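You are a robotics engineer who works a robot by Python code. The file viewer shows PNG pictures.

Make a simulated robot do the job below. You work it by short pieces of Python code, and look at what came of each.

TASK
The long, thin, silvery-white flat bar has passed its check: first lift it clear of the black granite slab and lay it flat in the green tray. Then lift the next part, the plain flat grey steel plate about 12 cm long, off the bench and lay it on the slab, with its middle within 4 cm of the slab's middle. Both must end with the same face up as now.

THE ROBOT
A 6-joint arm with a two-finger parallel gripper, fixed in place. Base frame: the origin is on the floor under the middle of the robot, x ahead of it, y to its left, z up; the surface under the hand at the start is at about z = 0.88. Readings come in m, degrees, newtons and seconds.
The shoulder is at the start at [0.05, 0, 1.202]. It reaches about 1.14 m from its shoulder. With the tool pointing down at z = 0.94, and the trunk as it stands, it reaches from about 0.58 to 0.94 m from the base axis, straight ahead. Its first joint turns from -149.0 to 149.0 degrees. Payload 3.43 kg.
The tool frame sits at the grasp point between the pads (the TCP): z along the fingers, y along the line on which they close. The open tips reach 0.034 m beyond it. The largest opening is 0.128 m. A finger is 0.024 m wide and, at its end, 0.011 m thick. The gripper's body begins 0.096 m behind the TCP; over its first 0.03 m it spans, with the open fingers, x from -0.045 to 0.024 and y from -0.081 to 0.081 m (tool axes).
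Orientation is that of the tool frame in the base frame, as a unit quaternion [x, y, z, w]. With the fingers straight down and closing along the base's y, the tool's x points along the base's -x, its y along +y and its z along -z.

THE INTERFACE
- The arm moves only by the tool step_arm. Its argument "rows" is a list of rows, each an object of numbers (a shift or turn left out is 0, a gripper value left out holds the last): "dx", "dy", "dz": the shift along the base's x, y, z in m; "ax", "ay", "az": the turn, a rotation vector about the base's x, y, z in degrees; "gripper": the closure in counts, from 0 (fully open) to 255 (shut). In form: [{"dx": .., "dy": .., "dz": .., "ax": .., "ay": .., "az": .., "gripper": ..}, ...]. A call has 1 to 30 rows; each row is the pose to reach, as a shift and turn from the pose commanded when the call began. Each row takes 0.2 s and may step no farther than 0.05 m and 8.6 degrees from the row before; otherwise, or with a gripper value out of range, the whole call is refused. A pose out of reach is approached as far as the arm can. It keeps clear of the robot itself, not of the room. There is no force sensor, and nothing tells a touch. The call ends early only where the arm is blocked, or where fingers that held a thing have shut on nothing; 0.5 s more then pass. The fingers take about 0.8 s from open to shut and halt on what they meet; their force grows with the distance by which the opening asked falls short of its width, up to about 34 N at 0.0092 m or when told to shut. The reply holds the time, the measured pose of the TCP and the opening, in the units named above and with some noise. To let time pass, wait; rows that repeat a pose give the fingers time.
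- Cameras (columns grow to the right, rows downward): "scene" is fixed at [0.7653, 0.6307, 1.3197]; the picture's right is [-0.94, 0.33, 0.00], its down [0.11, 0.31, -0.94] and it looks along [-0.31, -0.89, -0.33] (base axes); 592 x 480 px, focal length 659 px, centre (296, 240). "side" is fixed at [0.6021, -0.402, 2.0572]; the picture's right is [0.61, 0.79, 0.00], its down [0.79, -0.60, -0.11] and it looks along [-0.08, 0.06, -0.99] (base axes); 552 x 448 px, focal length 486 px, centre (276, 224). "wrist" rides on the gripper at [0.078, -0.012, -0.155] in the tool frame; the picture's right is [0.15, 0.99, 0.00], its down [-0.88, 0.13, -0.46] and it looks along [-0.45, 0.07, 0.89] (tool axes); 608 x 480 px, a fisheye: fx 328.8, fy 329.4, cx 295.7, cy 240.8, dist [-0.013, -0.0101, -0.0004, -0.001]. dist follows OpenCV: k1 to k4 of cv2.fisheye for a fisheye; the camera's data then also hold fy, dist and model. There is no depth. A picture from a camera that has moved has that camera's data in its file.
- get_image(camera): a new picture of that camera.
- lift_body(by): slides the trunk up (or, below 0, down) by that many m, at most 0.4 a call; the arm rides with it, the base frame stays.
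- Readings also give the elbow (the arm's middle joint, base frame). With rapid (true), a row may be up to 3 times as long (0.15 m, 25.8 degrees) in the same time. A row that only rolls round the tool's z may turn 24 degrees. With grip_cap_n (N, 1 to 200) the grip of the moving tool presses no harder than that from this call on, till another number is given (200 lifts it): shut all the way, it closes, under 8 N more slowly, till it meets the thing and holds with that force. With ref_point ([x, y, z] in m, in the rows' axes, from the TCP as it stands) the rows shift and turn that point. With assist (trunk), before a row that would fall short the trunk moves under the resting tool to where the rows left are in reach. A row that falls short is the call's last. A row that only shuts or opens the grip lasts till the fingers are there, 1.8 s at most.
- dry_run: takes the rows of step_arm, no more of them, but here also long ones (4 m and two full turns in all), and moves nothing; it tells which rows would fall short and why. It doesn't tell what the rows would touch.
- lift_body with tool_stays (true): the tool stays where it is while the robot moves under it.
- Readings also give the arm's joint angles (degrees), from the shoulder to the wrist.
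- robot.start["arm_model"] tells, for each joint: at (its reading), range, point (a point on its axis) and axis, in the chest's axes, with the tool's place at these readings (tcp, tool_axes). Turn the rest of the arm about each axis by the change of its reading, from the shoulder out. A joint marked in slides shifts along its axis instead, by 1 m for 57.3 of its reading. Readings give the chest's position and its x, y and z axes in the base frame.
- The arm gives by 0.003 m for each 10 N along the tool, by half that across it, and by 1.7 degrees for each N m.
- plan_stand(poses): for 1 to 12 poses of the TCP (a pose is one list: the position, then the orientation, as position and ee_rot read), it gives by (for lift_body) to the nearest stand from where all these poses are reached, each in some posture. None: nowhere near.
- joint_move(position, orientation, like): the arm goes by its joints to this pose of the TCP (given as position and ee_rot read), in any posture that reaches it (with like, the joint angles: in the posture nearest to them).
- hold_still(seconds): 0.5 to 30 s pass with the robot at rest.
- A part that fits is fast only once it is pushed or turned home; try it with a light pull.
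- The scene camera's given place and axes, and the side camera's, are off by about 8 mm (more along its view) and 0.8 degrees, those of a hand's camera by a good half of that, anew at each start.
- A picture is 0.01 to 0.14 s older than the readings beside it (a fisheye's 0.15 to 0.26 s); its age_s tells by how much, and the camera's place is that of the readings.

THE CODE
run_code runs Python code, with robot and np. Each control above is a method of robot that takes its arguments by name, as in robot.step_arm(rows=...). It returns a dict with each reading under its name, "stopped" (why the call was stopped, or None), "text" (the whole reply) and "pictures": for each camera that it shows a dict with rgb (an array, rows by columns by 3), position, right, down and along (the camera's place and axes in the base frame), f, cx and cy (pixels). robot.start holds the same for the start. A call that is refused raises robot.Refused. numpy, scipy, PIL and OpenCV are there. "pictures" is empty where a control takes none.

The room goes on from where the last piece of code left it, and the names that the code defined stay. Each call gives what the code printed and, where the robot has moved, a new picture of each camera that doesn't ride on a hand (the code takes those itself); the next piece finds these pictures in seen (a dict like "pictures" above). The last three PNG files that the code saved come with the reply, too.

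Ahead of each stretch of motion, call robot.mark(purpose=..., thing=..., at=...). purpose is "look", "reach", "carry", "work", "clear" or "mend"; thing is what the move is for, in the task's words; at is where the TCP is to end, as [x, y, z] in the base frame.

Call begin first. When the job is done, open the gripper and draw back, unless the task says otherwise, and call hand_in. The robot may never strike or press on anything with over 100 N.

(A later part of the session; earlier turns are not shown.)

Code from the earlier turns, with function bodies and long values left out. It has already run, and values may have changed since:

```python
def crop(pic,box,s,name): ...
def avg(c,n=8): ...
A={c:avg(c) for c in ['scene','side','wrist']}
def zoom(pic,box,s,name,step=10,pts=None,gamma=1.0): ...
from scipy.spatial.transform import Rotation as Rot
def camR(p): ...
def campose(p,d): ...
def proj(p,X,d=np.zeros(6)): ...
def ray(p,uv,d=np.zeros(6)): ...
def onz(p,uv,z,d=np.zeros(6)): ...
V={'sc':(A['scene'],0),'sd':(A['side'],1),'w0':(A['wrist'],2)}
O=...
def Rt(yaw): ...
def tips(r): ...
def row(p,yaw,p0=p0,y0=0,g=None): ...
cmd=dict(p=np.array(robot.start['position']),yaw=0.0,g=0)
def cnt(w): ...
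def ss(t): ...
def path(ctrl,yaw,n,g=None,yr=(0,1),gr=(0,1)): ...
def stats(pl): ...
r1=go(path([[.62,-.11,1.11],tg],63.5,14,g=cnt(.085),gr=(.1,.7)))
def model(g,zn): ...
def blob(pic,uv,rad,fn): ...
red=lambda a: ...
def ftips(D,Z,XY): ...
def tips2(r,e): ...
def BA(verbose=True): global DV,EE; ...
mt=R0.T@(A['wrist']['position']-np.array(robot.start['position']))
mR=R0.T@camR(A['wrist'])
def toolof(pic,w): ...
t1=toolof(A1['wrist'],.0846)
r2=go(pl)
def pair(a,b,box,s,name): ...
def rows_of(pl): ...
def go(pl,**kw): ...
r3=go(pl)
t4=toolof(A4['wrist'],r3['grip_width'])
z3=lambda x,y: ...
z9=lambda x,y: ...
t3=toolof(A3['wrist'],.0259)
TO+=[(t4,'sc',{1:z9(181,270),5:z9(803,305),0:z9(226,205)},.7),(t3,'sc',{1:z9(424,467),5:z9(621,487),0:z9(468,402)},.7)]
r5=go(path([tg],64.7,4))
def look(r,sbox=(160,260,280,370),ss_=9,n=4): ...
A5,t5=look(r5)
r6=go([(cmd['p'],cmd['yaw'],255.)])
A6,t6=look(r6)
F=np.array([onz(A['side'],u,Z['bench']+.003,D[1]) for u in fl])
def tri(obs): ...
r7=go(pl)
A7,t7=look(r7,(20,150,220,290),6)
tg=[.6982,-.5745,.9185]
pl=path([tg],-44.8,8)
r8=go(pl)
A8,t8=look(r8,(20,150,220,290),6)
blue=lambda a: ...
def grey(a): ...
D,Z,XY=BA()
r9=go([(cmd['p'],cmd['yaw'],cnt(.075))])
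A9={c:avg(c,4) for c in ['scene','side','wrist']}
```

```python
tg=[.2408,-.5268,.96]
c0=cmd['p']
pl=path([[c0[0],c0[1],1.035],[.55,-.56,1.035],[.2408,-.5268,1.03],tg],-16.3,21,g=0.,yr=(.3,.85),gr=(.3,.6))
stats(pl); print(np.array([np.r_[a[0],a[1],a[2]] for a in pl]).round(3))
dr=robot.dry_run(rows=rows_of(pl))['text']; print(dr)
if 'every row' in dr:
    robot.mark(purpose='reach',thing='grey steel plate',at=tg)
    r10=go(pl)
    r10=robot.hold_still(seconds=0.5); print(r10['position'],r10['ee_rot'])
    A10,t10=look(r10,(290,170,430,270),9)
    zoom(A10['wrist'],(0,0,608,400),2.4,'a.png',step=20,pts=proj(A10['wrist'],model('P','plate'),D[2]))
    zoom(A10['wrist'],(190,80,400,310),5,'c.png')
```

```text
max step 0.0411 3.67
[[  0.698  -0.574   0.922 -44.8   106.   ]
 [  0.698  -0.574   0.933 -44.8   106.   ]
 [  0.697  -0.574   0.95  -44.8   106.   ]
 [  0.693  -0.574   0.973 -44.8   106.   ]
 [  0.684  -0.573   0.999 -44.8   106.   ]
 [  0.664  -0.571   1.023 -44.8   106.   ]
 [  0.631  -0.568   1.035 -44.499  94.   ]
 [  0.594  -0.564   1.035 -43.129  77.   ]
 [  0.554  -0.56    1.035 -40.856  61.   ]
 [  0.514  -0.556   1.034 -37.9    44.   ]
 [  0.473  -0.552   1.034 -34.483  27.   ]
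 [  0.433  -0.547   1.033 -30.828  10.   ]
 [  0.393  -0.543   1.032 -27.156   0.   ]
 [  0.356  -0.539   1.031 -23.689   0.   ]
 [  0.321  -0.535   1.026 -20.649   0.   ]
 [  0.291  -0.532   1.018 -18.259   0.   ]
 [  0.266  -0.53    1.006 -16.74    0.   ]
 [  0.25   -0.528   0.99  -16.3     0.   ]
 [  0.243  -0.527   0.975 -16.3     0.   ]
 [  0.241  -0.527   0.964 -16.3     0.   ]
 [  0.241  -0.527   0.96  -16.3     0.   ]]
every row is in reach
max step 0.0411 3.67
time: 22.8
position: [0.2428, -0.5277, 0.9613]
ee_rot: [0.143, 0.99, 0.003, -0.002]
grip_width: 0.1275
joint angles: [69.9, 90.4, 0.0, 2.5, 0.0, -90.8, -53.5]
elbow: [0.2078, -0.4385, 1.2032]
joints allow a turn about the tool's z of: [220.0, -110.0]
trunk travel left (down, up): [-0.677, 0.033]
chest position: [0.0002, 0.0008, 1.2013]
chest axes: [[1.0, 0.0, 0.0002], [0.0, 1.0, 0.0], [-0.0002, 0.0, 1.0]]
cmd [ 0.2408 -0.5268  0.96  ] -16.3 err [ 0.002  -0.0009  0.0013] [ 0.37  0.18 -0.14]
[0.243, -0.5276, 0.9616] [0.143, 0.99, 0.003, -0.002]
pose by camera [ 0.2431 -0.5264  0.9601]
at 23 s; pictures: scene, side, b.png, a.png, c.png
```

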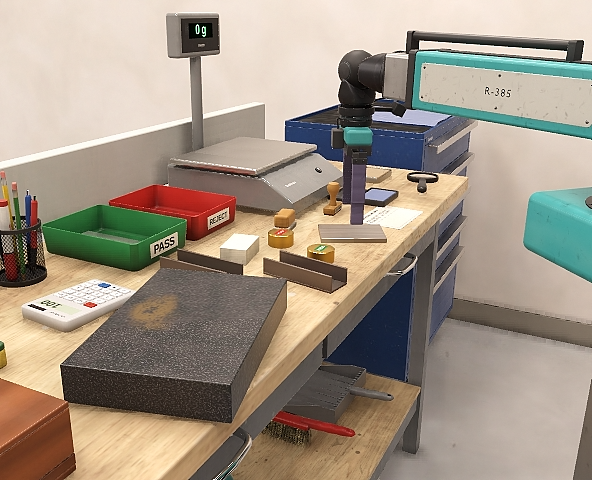

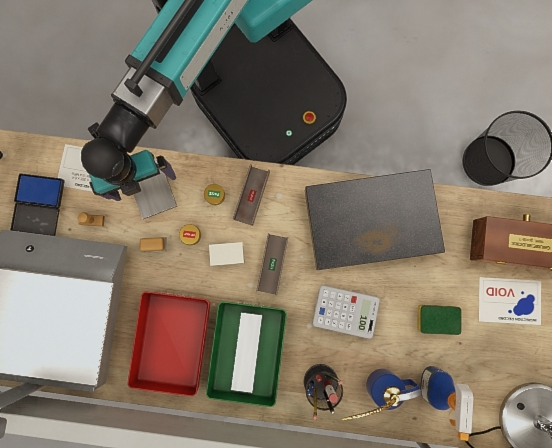

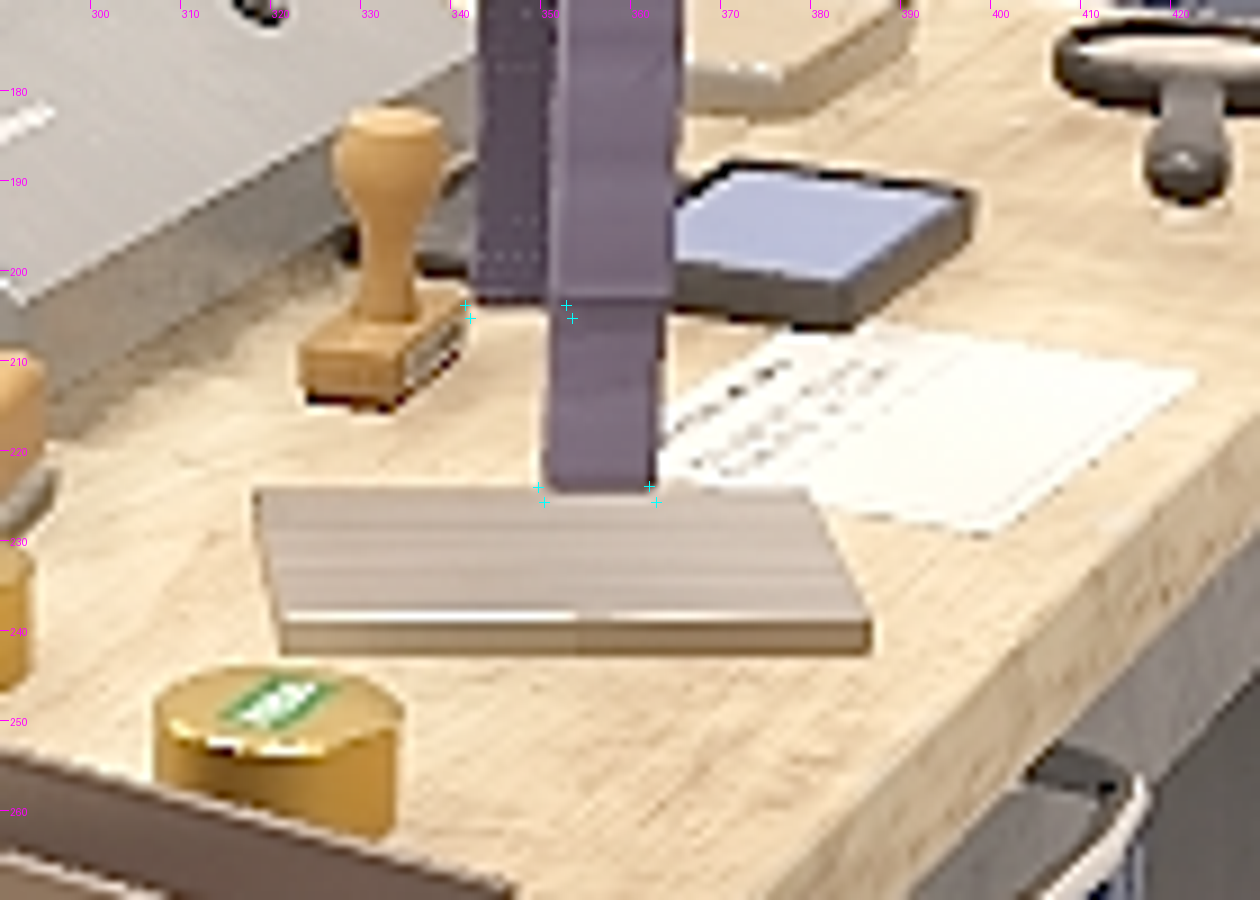

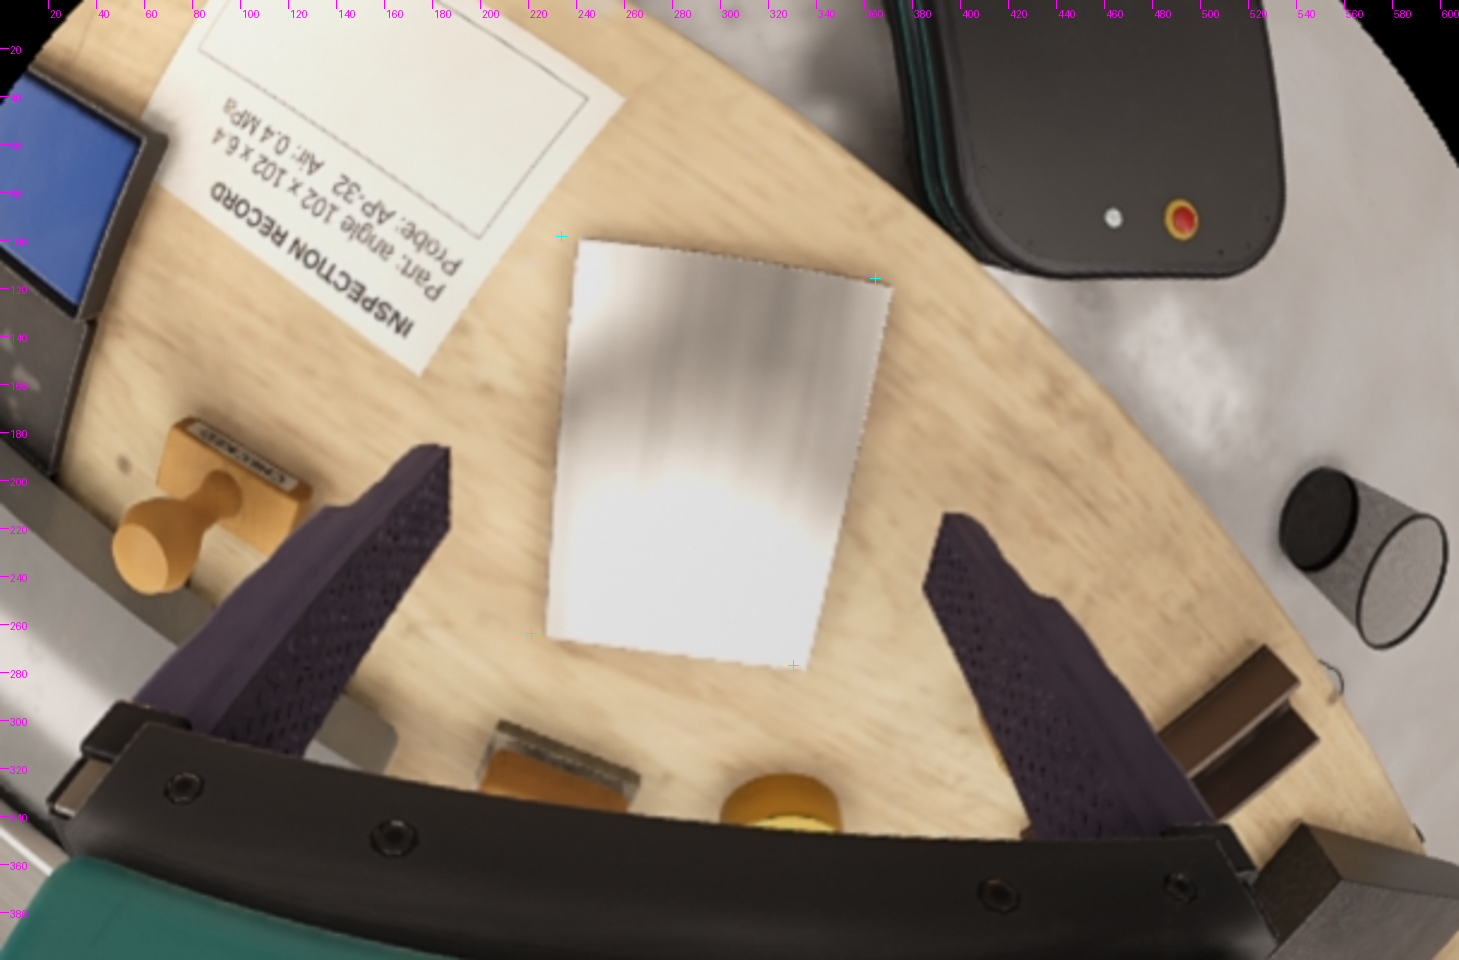

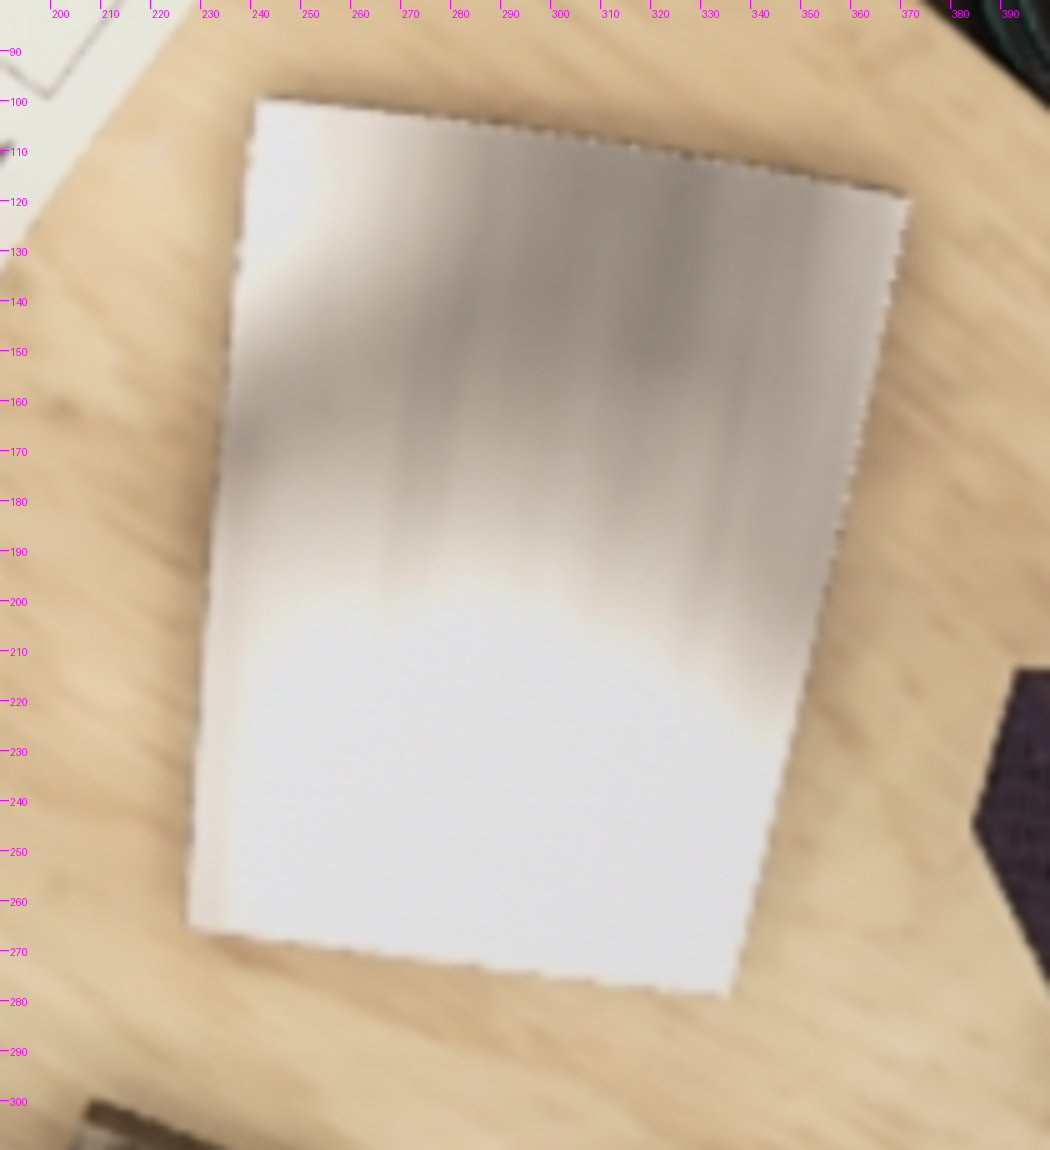

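```python
def repose(pic,r):
    R=Rot.from_quat(r['ee_rot']).as_matrix(); p=dict(pic); M=R@mR
    p.update(position=np.array(r['position'])+R@mt,right=M[:,0],down=M[:,1],along=M[:,2]); return p
z5=lambda x,y:(190+x/5,80+y/5)
V['w10']=(A10['wrist'],2)
O[('P1','plate')]['w10']=z5(187,927);O[('P2','plate')]['w10']=z5(256,97);O[('P3','plate')]['w10']=z5(911,197);O[('P4','plate')]['w10']=z5(730,996)
O[('pa1','bench')]['w10']=(420/2.4,377/2.4);O[('pa2','bench')]['w10']=(628/2.4,98/2.4)
O[('es','es')]['w10']=blob(A10['wrist'],(493,91),9,red)
O[('kn3','bench')]=dict(w10=(124/2.4,464/2.4),sd=(279/4,120+438/4))
TO.append((r10,'sc',{7:(290+544/9,170+494/9),6:(290+657/9,170+494/9),1:(290+473/9,170+307/9)},.7))
print('--- camera poses as given'); D,Z,XY=BA(False)
for v,r in dict(w1=r1,w2=r2,w4=r3,w7=r7,w8=r8,w10=r10).items(): V[v]=(repose(V[v][0],r),2)
V['w8']=(repose(A9['wrist'],r9),2)
O[('kb','kb')]['w8']=blob(A9['wrist'],(551,100),17,blue);O[('sp1','bench')]['w8']=blob(A9['wrist'],(504,140),11,grey);O[('sp2','bench')]['w8']=blob(A9['wrist'],(472,46),8,grey)
V['w6']=(repose(A5['wrist'],r5),2); z26=lambda x,y:(50+x/2.6,y/2.6)
V['w6']=(repose(A6['wrist'],r6),2)
O[('S2','slab')]['w6']=z26(1042,133);O[('kn2','bench')]['w6']=z26(1180,101);O[('es','es')]['w6']=blob(A6['wrist'],(450,152),9,red)
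O[('kb','kb')].pop('w6',None)
rep={id(t1):r1,id(t3):r2,id(t4):r3}
TO=[(rep.get(id(t[0]),t[0]),)+t[1:] for t in TO]
print('--- camera poses from the readings'); D,Z,XY=BA()
```

```text
--- camera poses as given
cost 83.15757420509206 finger [ 0.0014 -0.0001 -0.    ]
[[ 4.8   6.31 -1.47 -0.17 -0.16 -0.8 ]
 [-6.79  0.4  -8.37 -0.15 -0.15  0.34]
 [ 5.17 -1.04  0.01 -0.02 -0.1   0.36]]
[[-0.11  0.11  0.03 -0.05 -0.02 -0.03]
 [-0.15  0.15 -0.04 -0.07 -0.15  0.29]
 [-0.69 -0.49 -0.48  0.12 -0.05 -0.17]
 [ 0.44  0.65  0.75 -0.15  0.04  0.21]
 [-0.4  -0.38  0.07  0.09 -0.11 -0.15]
 [ 0.57  0.2  -0.39 -0.    0.2   0.09]
 [-0.49 -0.04  0.02  0.01 -0.1  -0.04]]
{'bar': (0.9445, 0.0006), 'bench': (0.8819, 0.0008), 'box': (0.9574, 0.0009), 'ch': (0.9092, 0.0008), 'es': (0.2802, 0.0066), 'kb': (0.8937, 0.001), 'kr': (0.8973, 0.0009), 'plate': (0.8906, 0.0009), 'slab': (0.9326, 0.0007), 'wb': (0.9096, 0.0009)}
S c [ 0.6372 -0.1499] sd [0.0009 0.0015] len [0.1999 0.2992 0.1994 0.3006] ang [ 149.9   60.3  -29.7 -119.6]
B c [ 0.5982 -0.1268] sd [0.0005 0.0006] len [0.0504 0.1808 0.05   0.1807] ang [ 153.5   63.4  -26.6 -116.5]
P c [ 0.2431 -0.5246] sd [0.0007 0.0008] len [0.1296 0.0898 0.1298 0.0895] ang [ 163.2   73.3  -16.9 -106.8]
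F c [ 0.6003 -0.1531] sd [0.0004 0.0005] len [0.0505 0.1816 0.0503 0.1815] ang [ 154.9   65.   -25.2 -115. ]
--- camera poses from the readings
('S3', 'slab') sc [ 0.3 -1. ]
('S3', 'bench') sc [0.  1.4]
('S2', 'bench') sc [-0.3  2.1]
('kn2', 'bench') sc [-0.9 -1.3]
('kn2', 'bench') w4 [0.2 1.1]
('sp2', 'bench') w7 [-2.1  2.2]
('sp2', 'bench') w8 [ 7.9 -2.6]
tip 0 sc [-0.7 -1.2]
tip 6 sc [-1.3 -0.3]
tip 2 sd [-0.7  1. ]
cost 101.48054215587734 finger [ 0.0013 -0.0002 -0.    ]
[[ 3.4   7.13 -0.62 -0.13 -0.12 -0.78]
 [-2.92  0.59 -8.96 -0.15 -0.3   0.31]
 [ 4.9  -1.15  0.78 -0.03 -0.01  0.32]]
[[-0.06  0.19 -0.02 -0.06 -0.04 -0.02]
 [-0.01 -0.01 -0.29  0.02 -0.05  0.18]
 [-0.76 -0.18 -0.61  0.08 -0.01 -0.12]
 [ 0.57  0.31  0.83 -0.1   0.02  0.22]
 [-0.21 -0.    0.15 -0.03 -0.05 -0.07]
 [ 0.26 -0.07 -0.26  0.05  0.05  0.05]
 [-0.06 -0.07  0.15  0.01 -0.02 -0.04]
 [-0.27 -0.2   0.02  0.03 -0.02 -0.05]]
{'bar': (0.9448, 0.0006), 'bench': (0.8819, 0.0008), 'box': (0.9577, 0.0009), 'ch': (0.9094, 0.0008), 'es': (0.2782, 0.0065), 'kb': (0.8951, 0.001), 'kr': (0.8978, 0.0009), 'plate': (0.8906, 0.0009), 'slab': (0.933, 0.0007), 'wb': (0.9099, 0.0009)}
S c [ 0.6379 -0.1491] sd [0.0008 0.0014] len [0.1999 0.2981 0.1988 0.3004] ang [ 149.7   60.2  -29.7 -119.6]
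B c [ 0.5991 -0.1259] sd [0.0005 0.0006] len [0.0503 0.1801 0.0499 0.1801] ang [ 153.4   63.3  -26.6 -116.5]
P c [ 0.2434 -0.525 ] sd [0.0007 0.0008] len [0.1298 0.0901 0.1299 0.0897] ang [ 163.3   73.3  -16.9 -106.8]
F c [ 0.6011 -0.1522] sd [0.0004 0.0005] len [0.0504 0.181  0.0502 0.1811] ang [ 154.8   64.9  -25.1 -115. ]
at 23 s; pictures: none, as the robot has not moved
```

```python
tg=[.2413,-.5239,.9162]
robot.mark(purpose='reach',thing='grey steel plate',at=tg)
r11=go(path([[tg[0],tg[1],.94],tg],-16.6,5))
A11,t11=look(r11,(290,170,430,270),9)
```

```text
max step 0.013 0.09
time: 24.7
position: [0.2442, -0.5259, 0.9169]
ee_rot: [0.143, 0.99, 0.003, -0.003]
grip_width: 0.1275
joint angles: [69.7, 86.1, 0.0, 2.5, 0.0, -86.5, -53.3]
elbow: [0.212, -0.433, 1.1691]
joints allow a turn about the tool's z of: [220.0, -120.0]
trunk travel left (down, up): [-0.677, 0.033]
chest position: [0.0003, 0.0008, 1.2013]
chest axes: [[1.0, 0.0, 0.0002], [0.0, 1.0, 0.0001], [-0.0002, -0.0001, 1.0]]
cmd [ 0.2413 -0.5239  0.9162] -16.6 err [ 0.0029 -0.002   0.0007] [0.39 0.29 0.16]
pose by camera [ 0.2446 -0.5263  0.918 ]
at 25 s; pictures: scene, side, a.png, b.png
```

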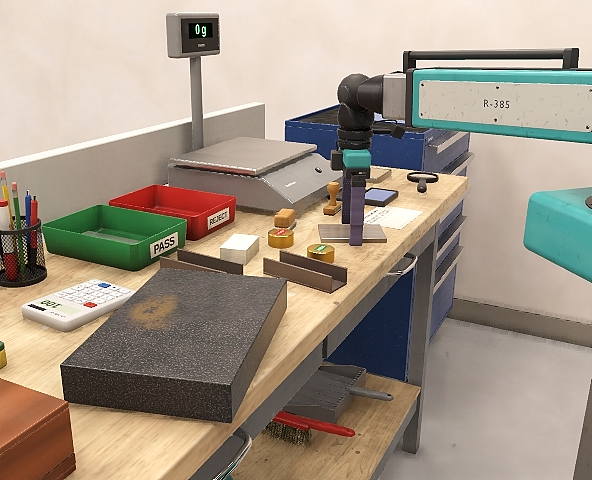

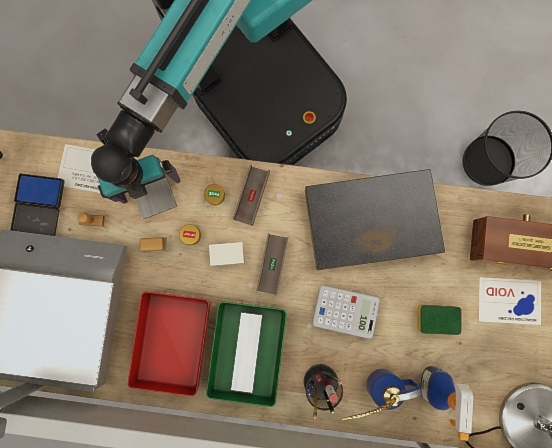

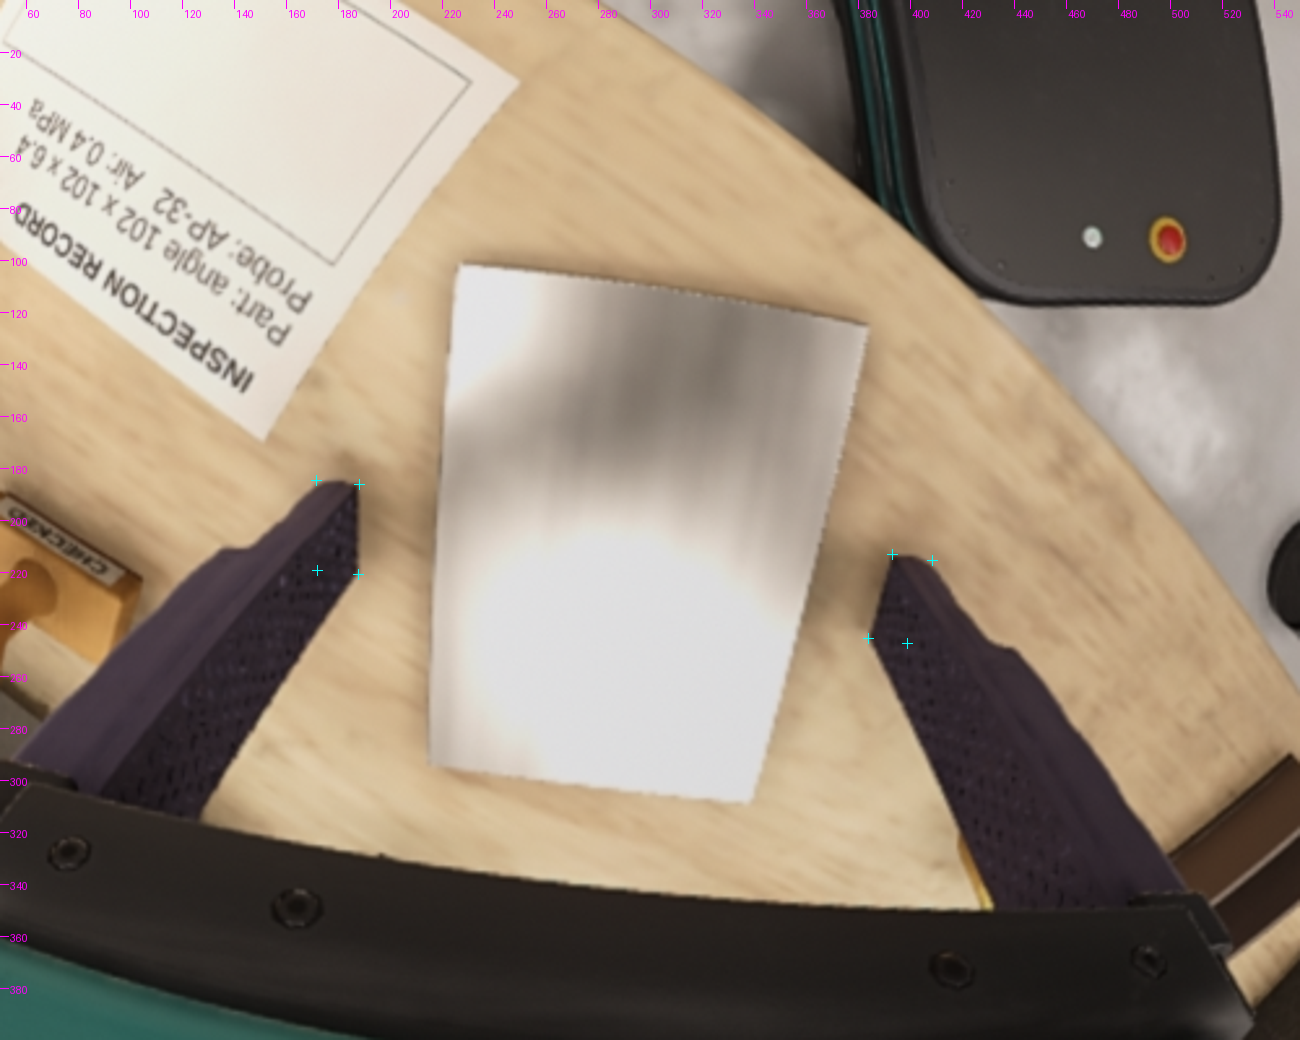

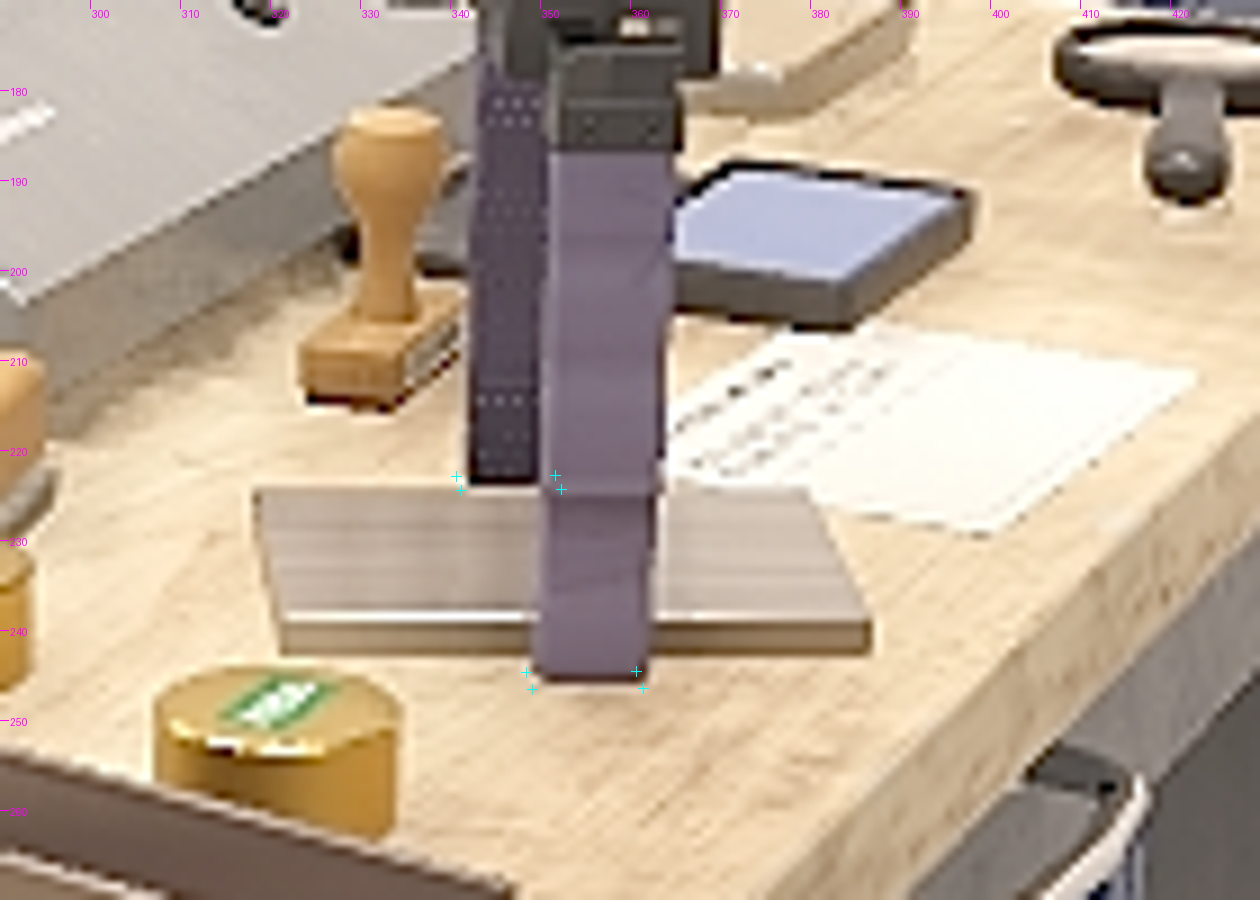

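```python
r12=go([(cmd['p'],cmd['yaw'],255.)])
A12,t12=look(r12,(290,170,430,270),9)
```

```text
max step 0.0 0.0
time: 26.0
position: [0.2442, -0.5256, 0.9172]
ee_rot: [0.142, 0.99, 0.004, -0.001]
grip_width: 0.0896
joint angles: [69.8, 86.1, 0.0, 2.5, 0.0, -86.6, -53.3]
elbow: [0.2117, -0.4364, 1.1706]
joints allow a turn about the tool's z of: [220.0, -120.0]
trunk travel left (down, up): [-0.677, 0.033]
chest position: [0.0003, 0.0008, 1.2013]
chest axes: [[1.0, 0.0, 0.0002], [0.0, 1.0, 0.0001], [-0.0002, -0.0001, 1.0]]
cmd [ 0.2413 -0.5239  0.9162] -16.6 err [ 0.0029 -0.0017  0.001 ] [0.47 0.05 0.27]
pose by camera [ 0.2446 -0.526   0.9183]
at 26 s; pictures: scene, side, a.png, b.png
```

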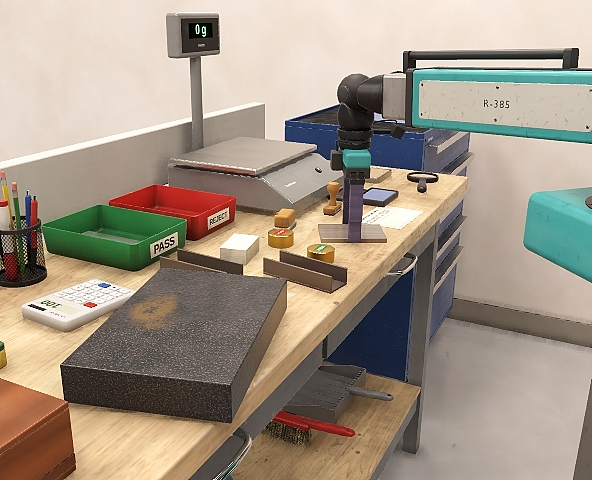

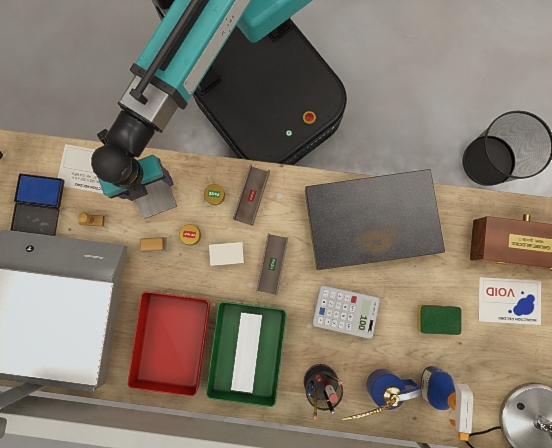

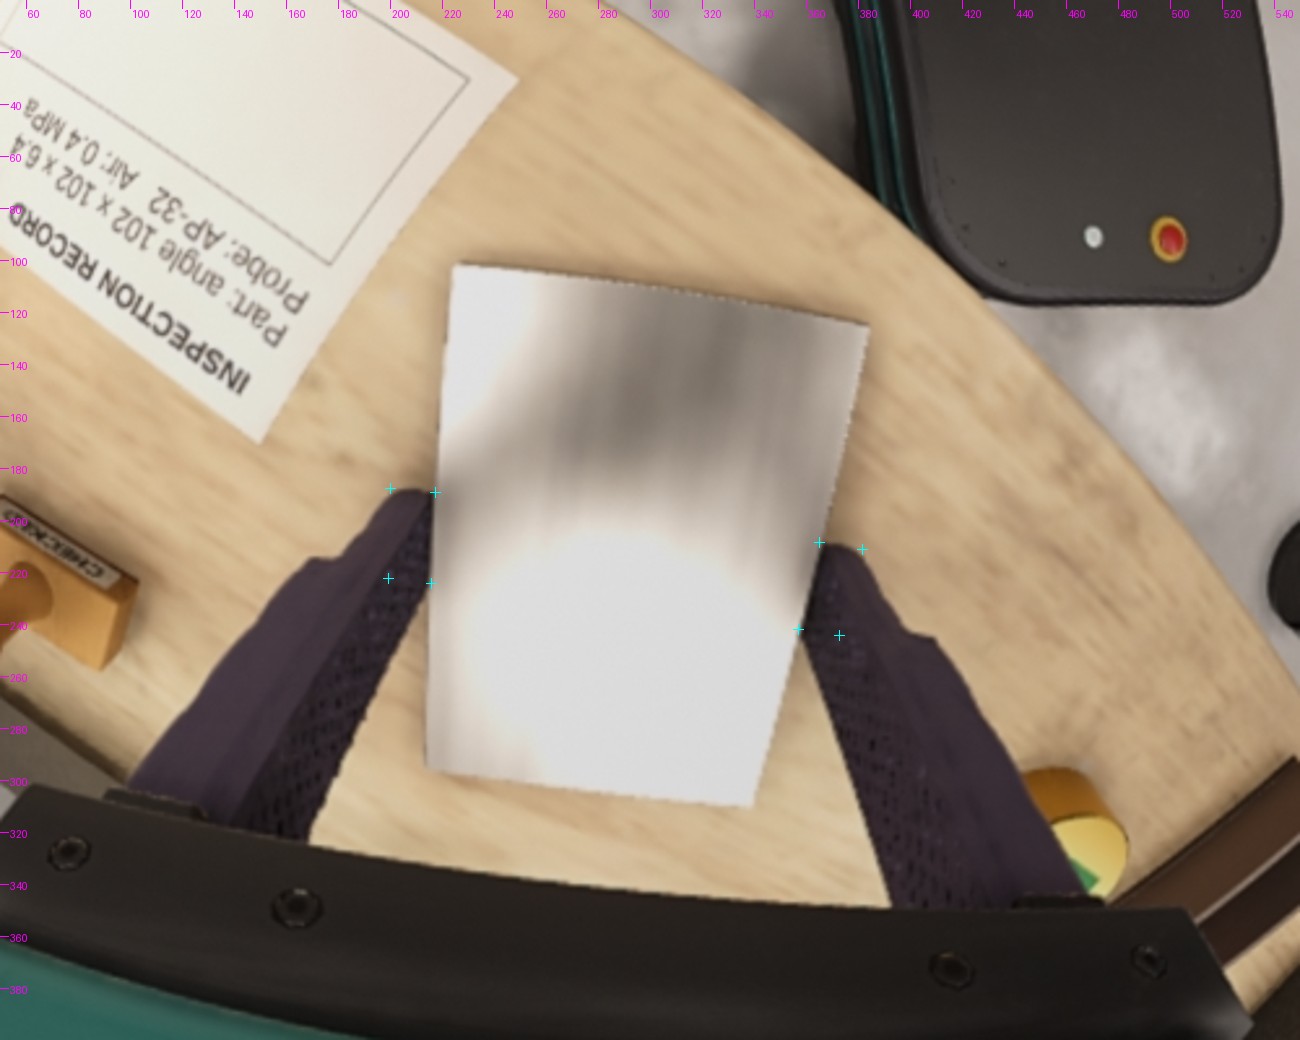

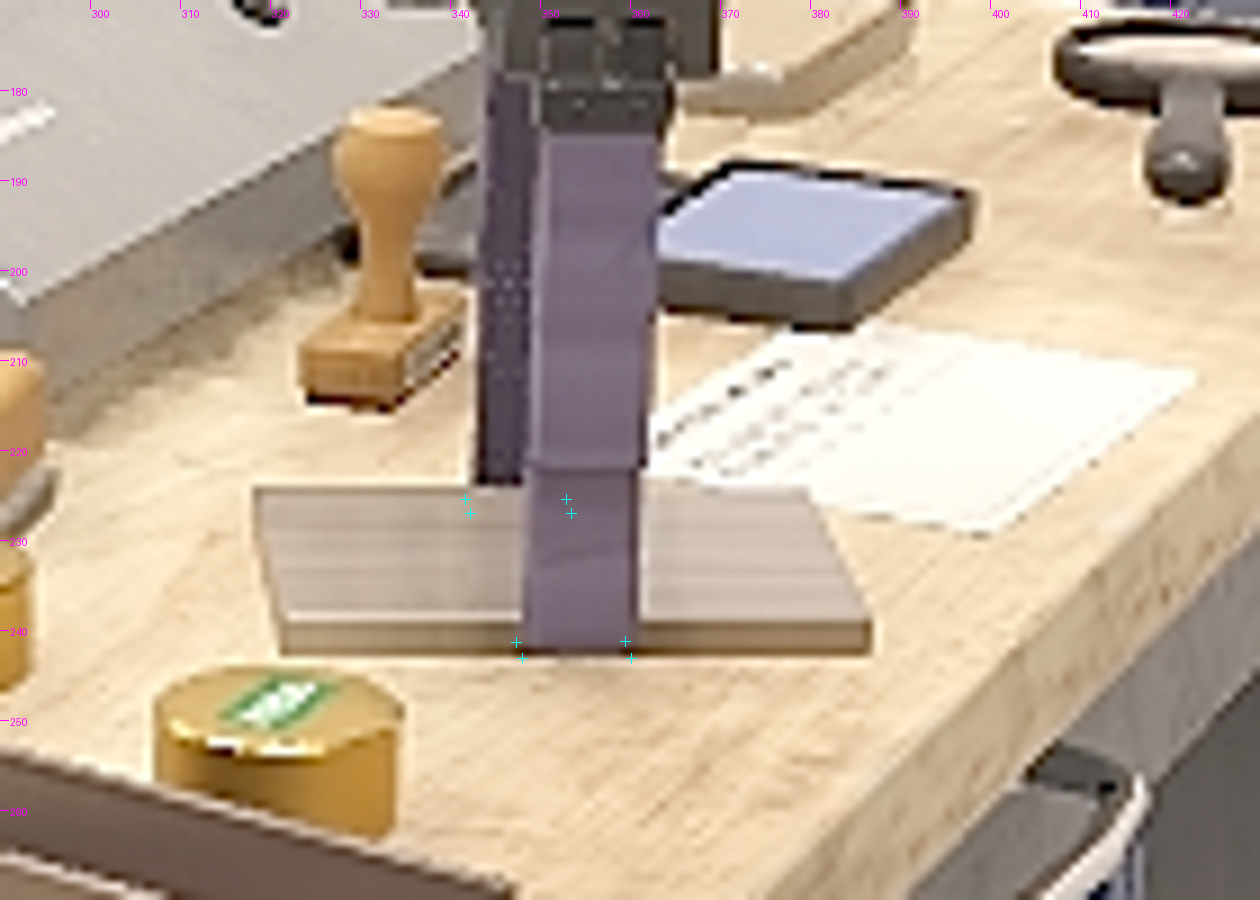

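```python
c0=cmd['p']; tg=[.6365,-.1485,.99]
pl=path([[c0[0],c0[1],1.025],[.40,-.475,1.025],[.565,-.32,1.025],[tg[0],tg[1],1.025],tg],-29.7,26,yr=(.22,.85))
print(np.array([np.r_[a[0],a[1],np.hypot(a[0][0]-.05,a[0][1])] for a in pl]).round(3)[::2])
dr=robot.dry_run(rows=rows_of(pl))['text']; print(dr)
if 'every row' in dr:
    robot.mark(purpose='carry',thing='grey steel plate',at=tg)
    r13=go(pl)
    A13,t13=look(r13,(50,220,300,430),5)
```

```text
[[  0.241  -0.524   0.919 -16.6     0.558]
 [  0.242  -0.524   0.941 -16.6     0.558]
 [  0.251  -0.521   0.979 -16.6     0.558]
 [  0.285  -0.51    1.018 -16.827   0.562]
 [  0.345  -0.491   1.025 -17.965   0.573]
 [  0.409  -0.457   1.025 -19.806   0.581]
 [  0.468  -0.41    1.025 -22.063   0.586]
 [  0.522  -0.357   1.025 -24.45    0.592]
 [  0.566  -0.3     1.025 -26.681   0.597]
 [  0.597  -0.243   1.025 -28.47    0.599]
 [  0.618  -0.194   1.022 -29.531   0.6  ]
 [  0.632  -0.159   1.01  -29.7     0.603]
 [  0.636  -0.149   0.993 -29.7     0.605]]
every row is in reach
max step 0.038 1.2
time: 31.8
position: [0.6395, -0.1508, 0.989]
ee_rot: [0.255, 0.967, 0.001, -0.002]
grip_width: 0.0896
joint angles: [14.3, 93.1, 0.0, 5.1, 0.1, -93.3, 15.3]
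elbow: [0.5438, -0.1256, 1.2313]
joints allow a turn about the tool's z of: [150.0, -180.0]
trunk travel left (down, up): [-0.677, 0.033]
chest position: [0.0008, -0.0007, 1.2021]
chest axes: [[1.0, 0.0, -0.0005], [0.0, 1.0, 0.0001], [0.0005, -0.0001, 1.0]]
cmd [ 0.6365 -0.1485  0.99  ] -29.7 err [ 0.003  -0.0023 -0.001 ] [0.17 0.19 0.15]
pose by camera [ 0.6403 -0.1496  0.9884]
at 32 s; pictures: scene, side, a.png, b.png
```

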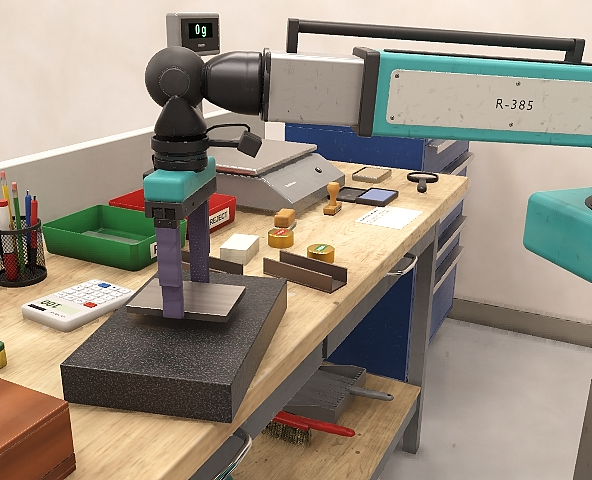

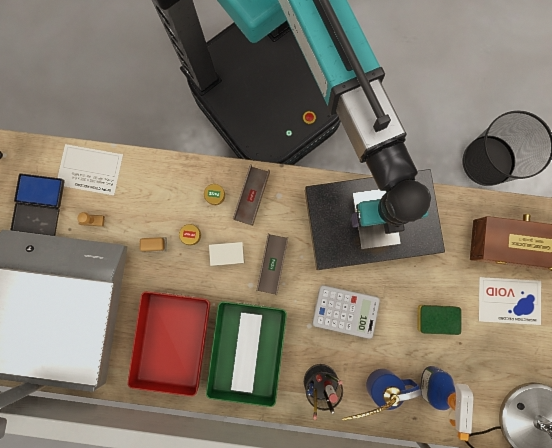

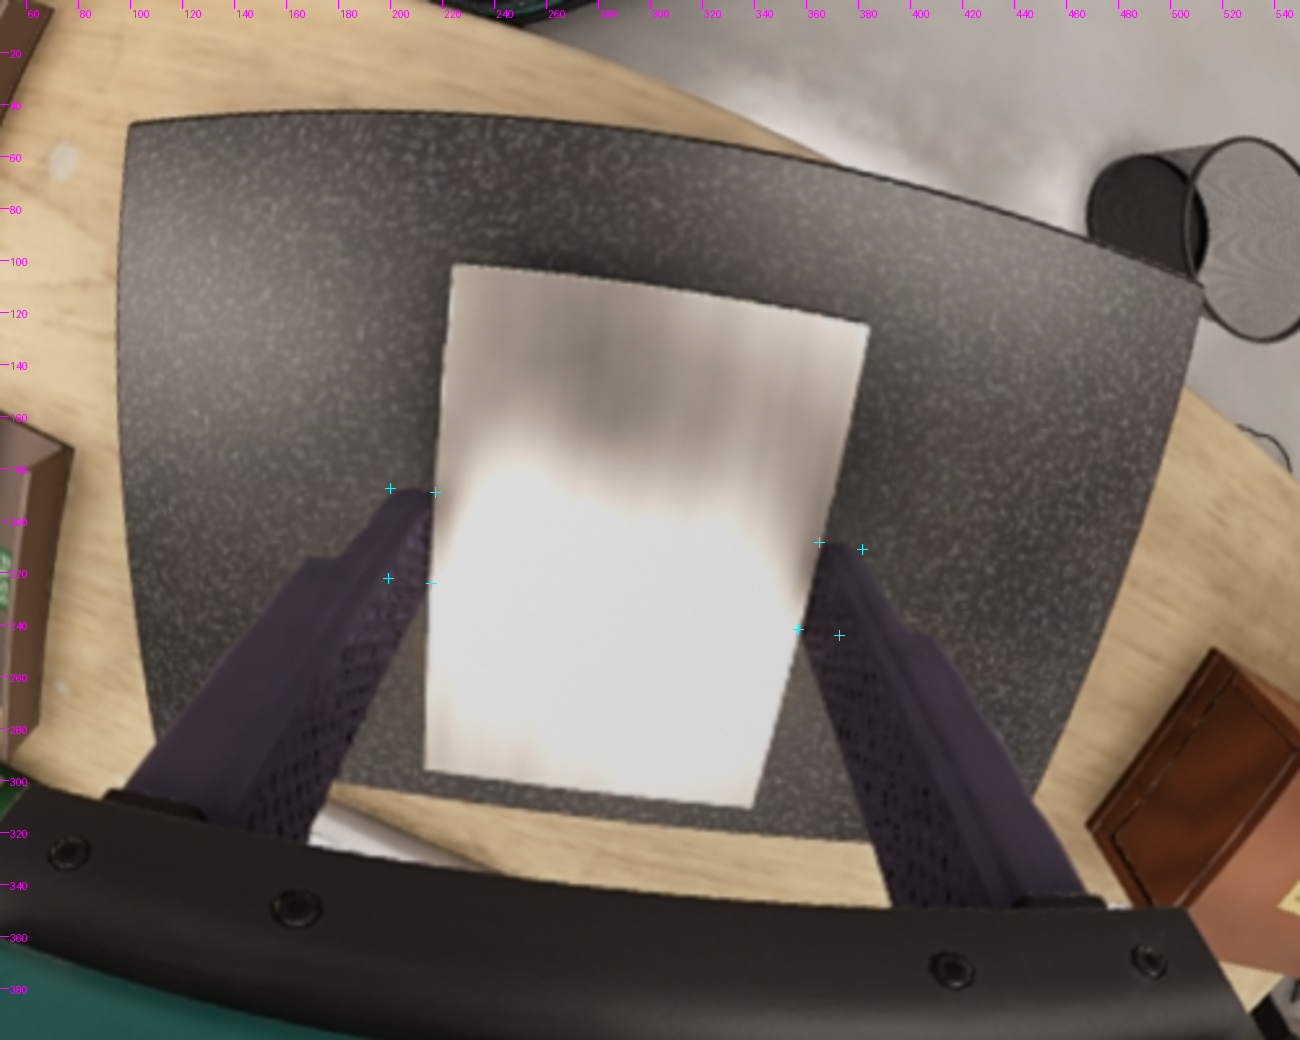

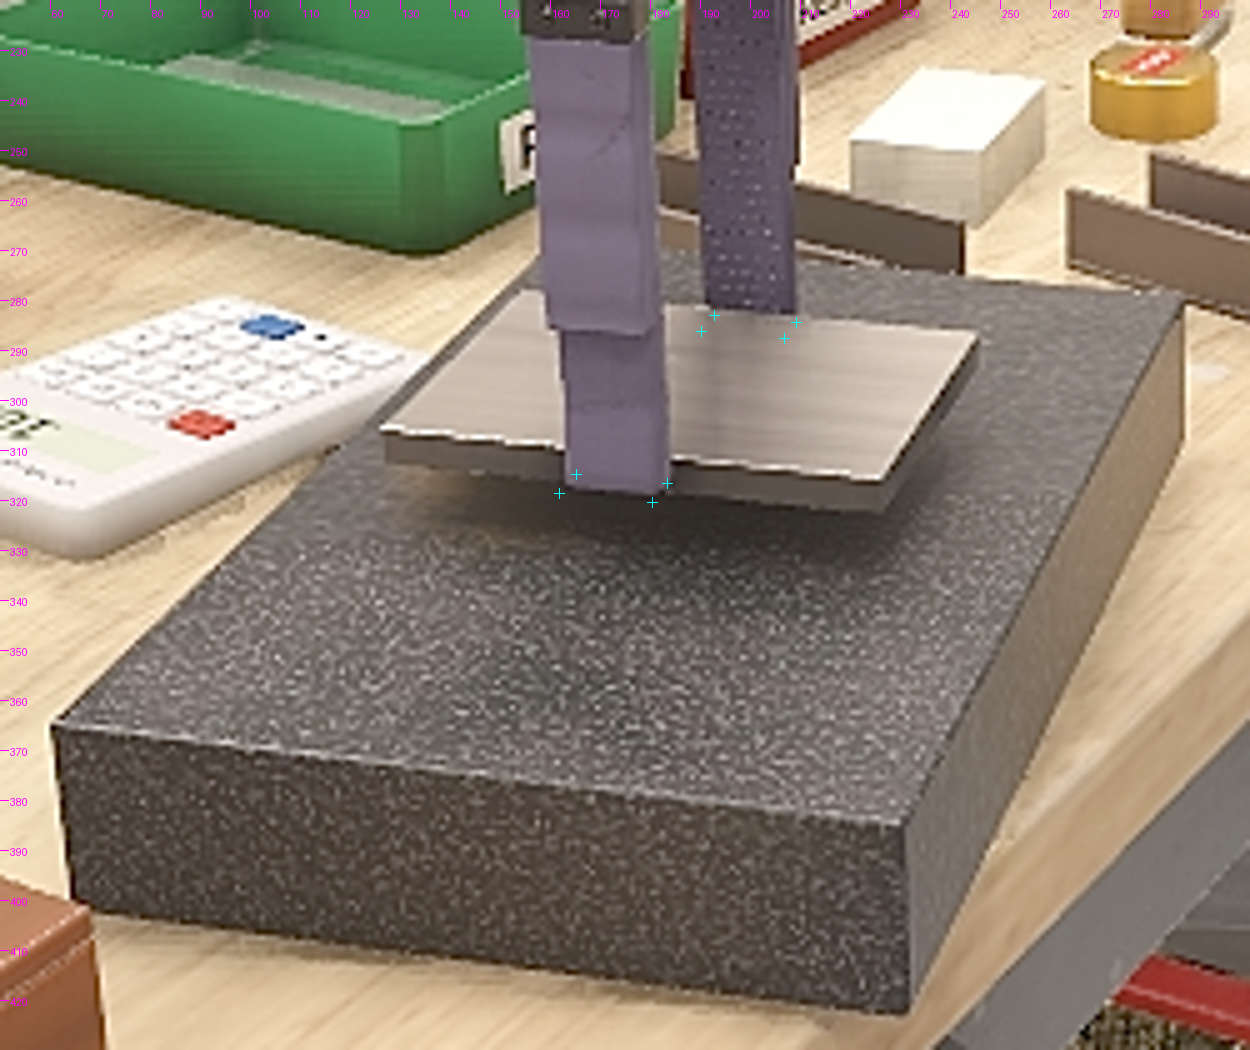

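```python
tg=[.636,-.148,.9665]
robot.mark(purpose='carry',thing='grey steel plate',at=tg)
r14=go(path([tg],-29.7,4))
A14,t14=look(r14,(50,220,300,430),5)
```

```text
max step 0.0081 0.0
time: 32.9
position: [0.6387, -0.149, 0.9725]
ee_rot: [0.256, 0.967, 0.003, 0.0]
grip_width: 0.0896
joint angles: [14.3, 91.5, 0.0, 5.0, 0.3, -91.5, 15.4]
elbow: [0.5407, -0.1243, 1.2159]
joints allow a turn about the tool's z of: [150.0, -180.0]
trunk travel left (down, up): [-0.677, 0.033]
chest position: [0.0003, -0.0005, 1.2024]
chest axes: [[1.0, 0.0, 0.0], [0.0, 1.0, -0.0001], [0.0, 0.0001, 1.0]]
cmd [ 0.636  -0.148   0.9665] -29.7 err [ 0.0027 -0.001   0.006 ] [ 0.33 -0.09  0.04]
pose by camera [ 0.6383 -0.1482  0.972 ]
at 33 s; pictures: scene, side, a.png, b.png
```

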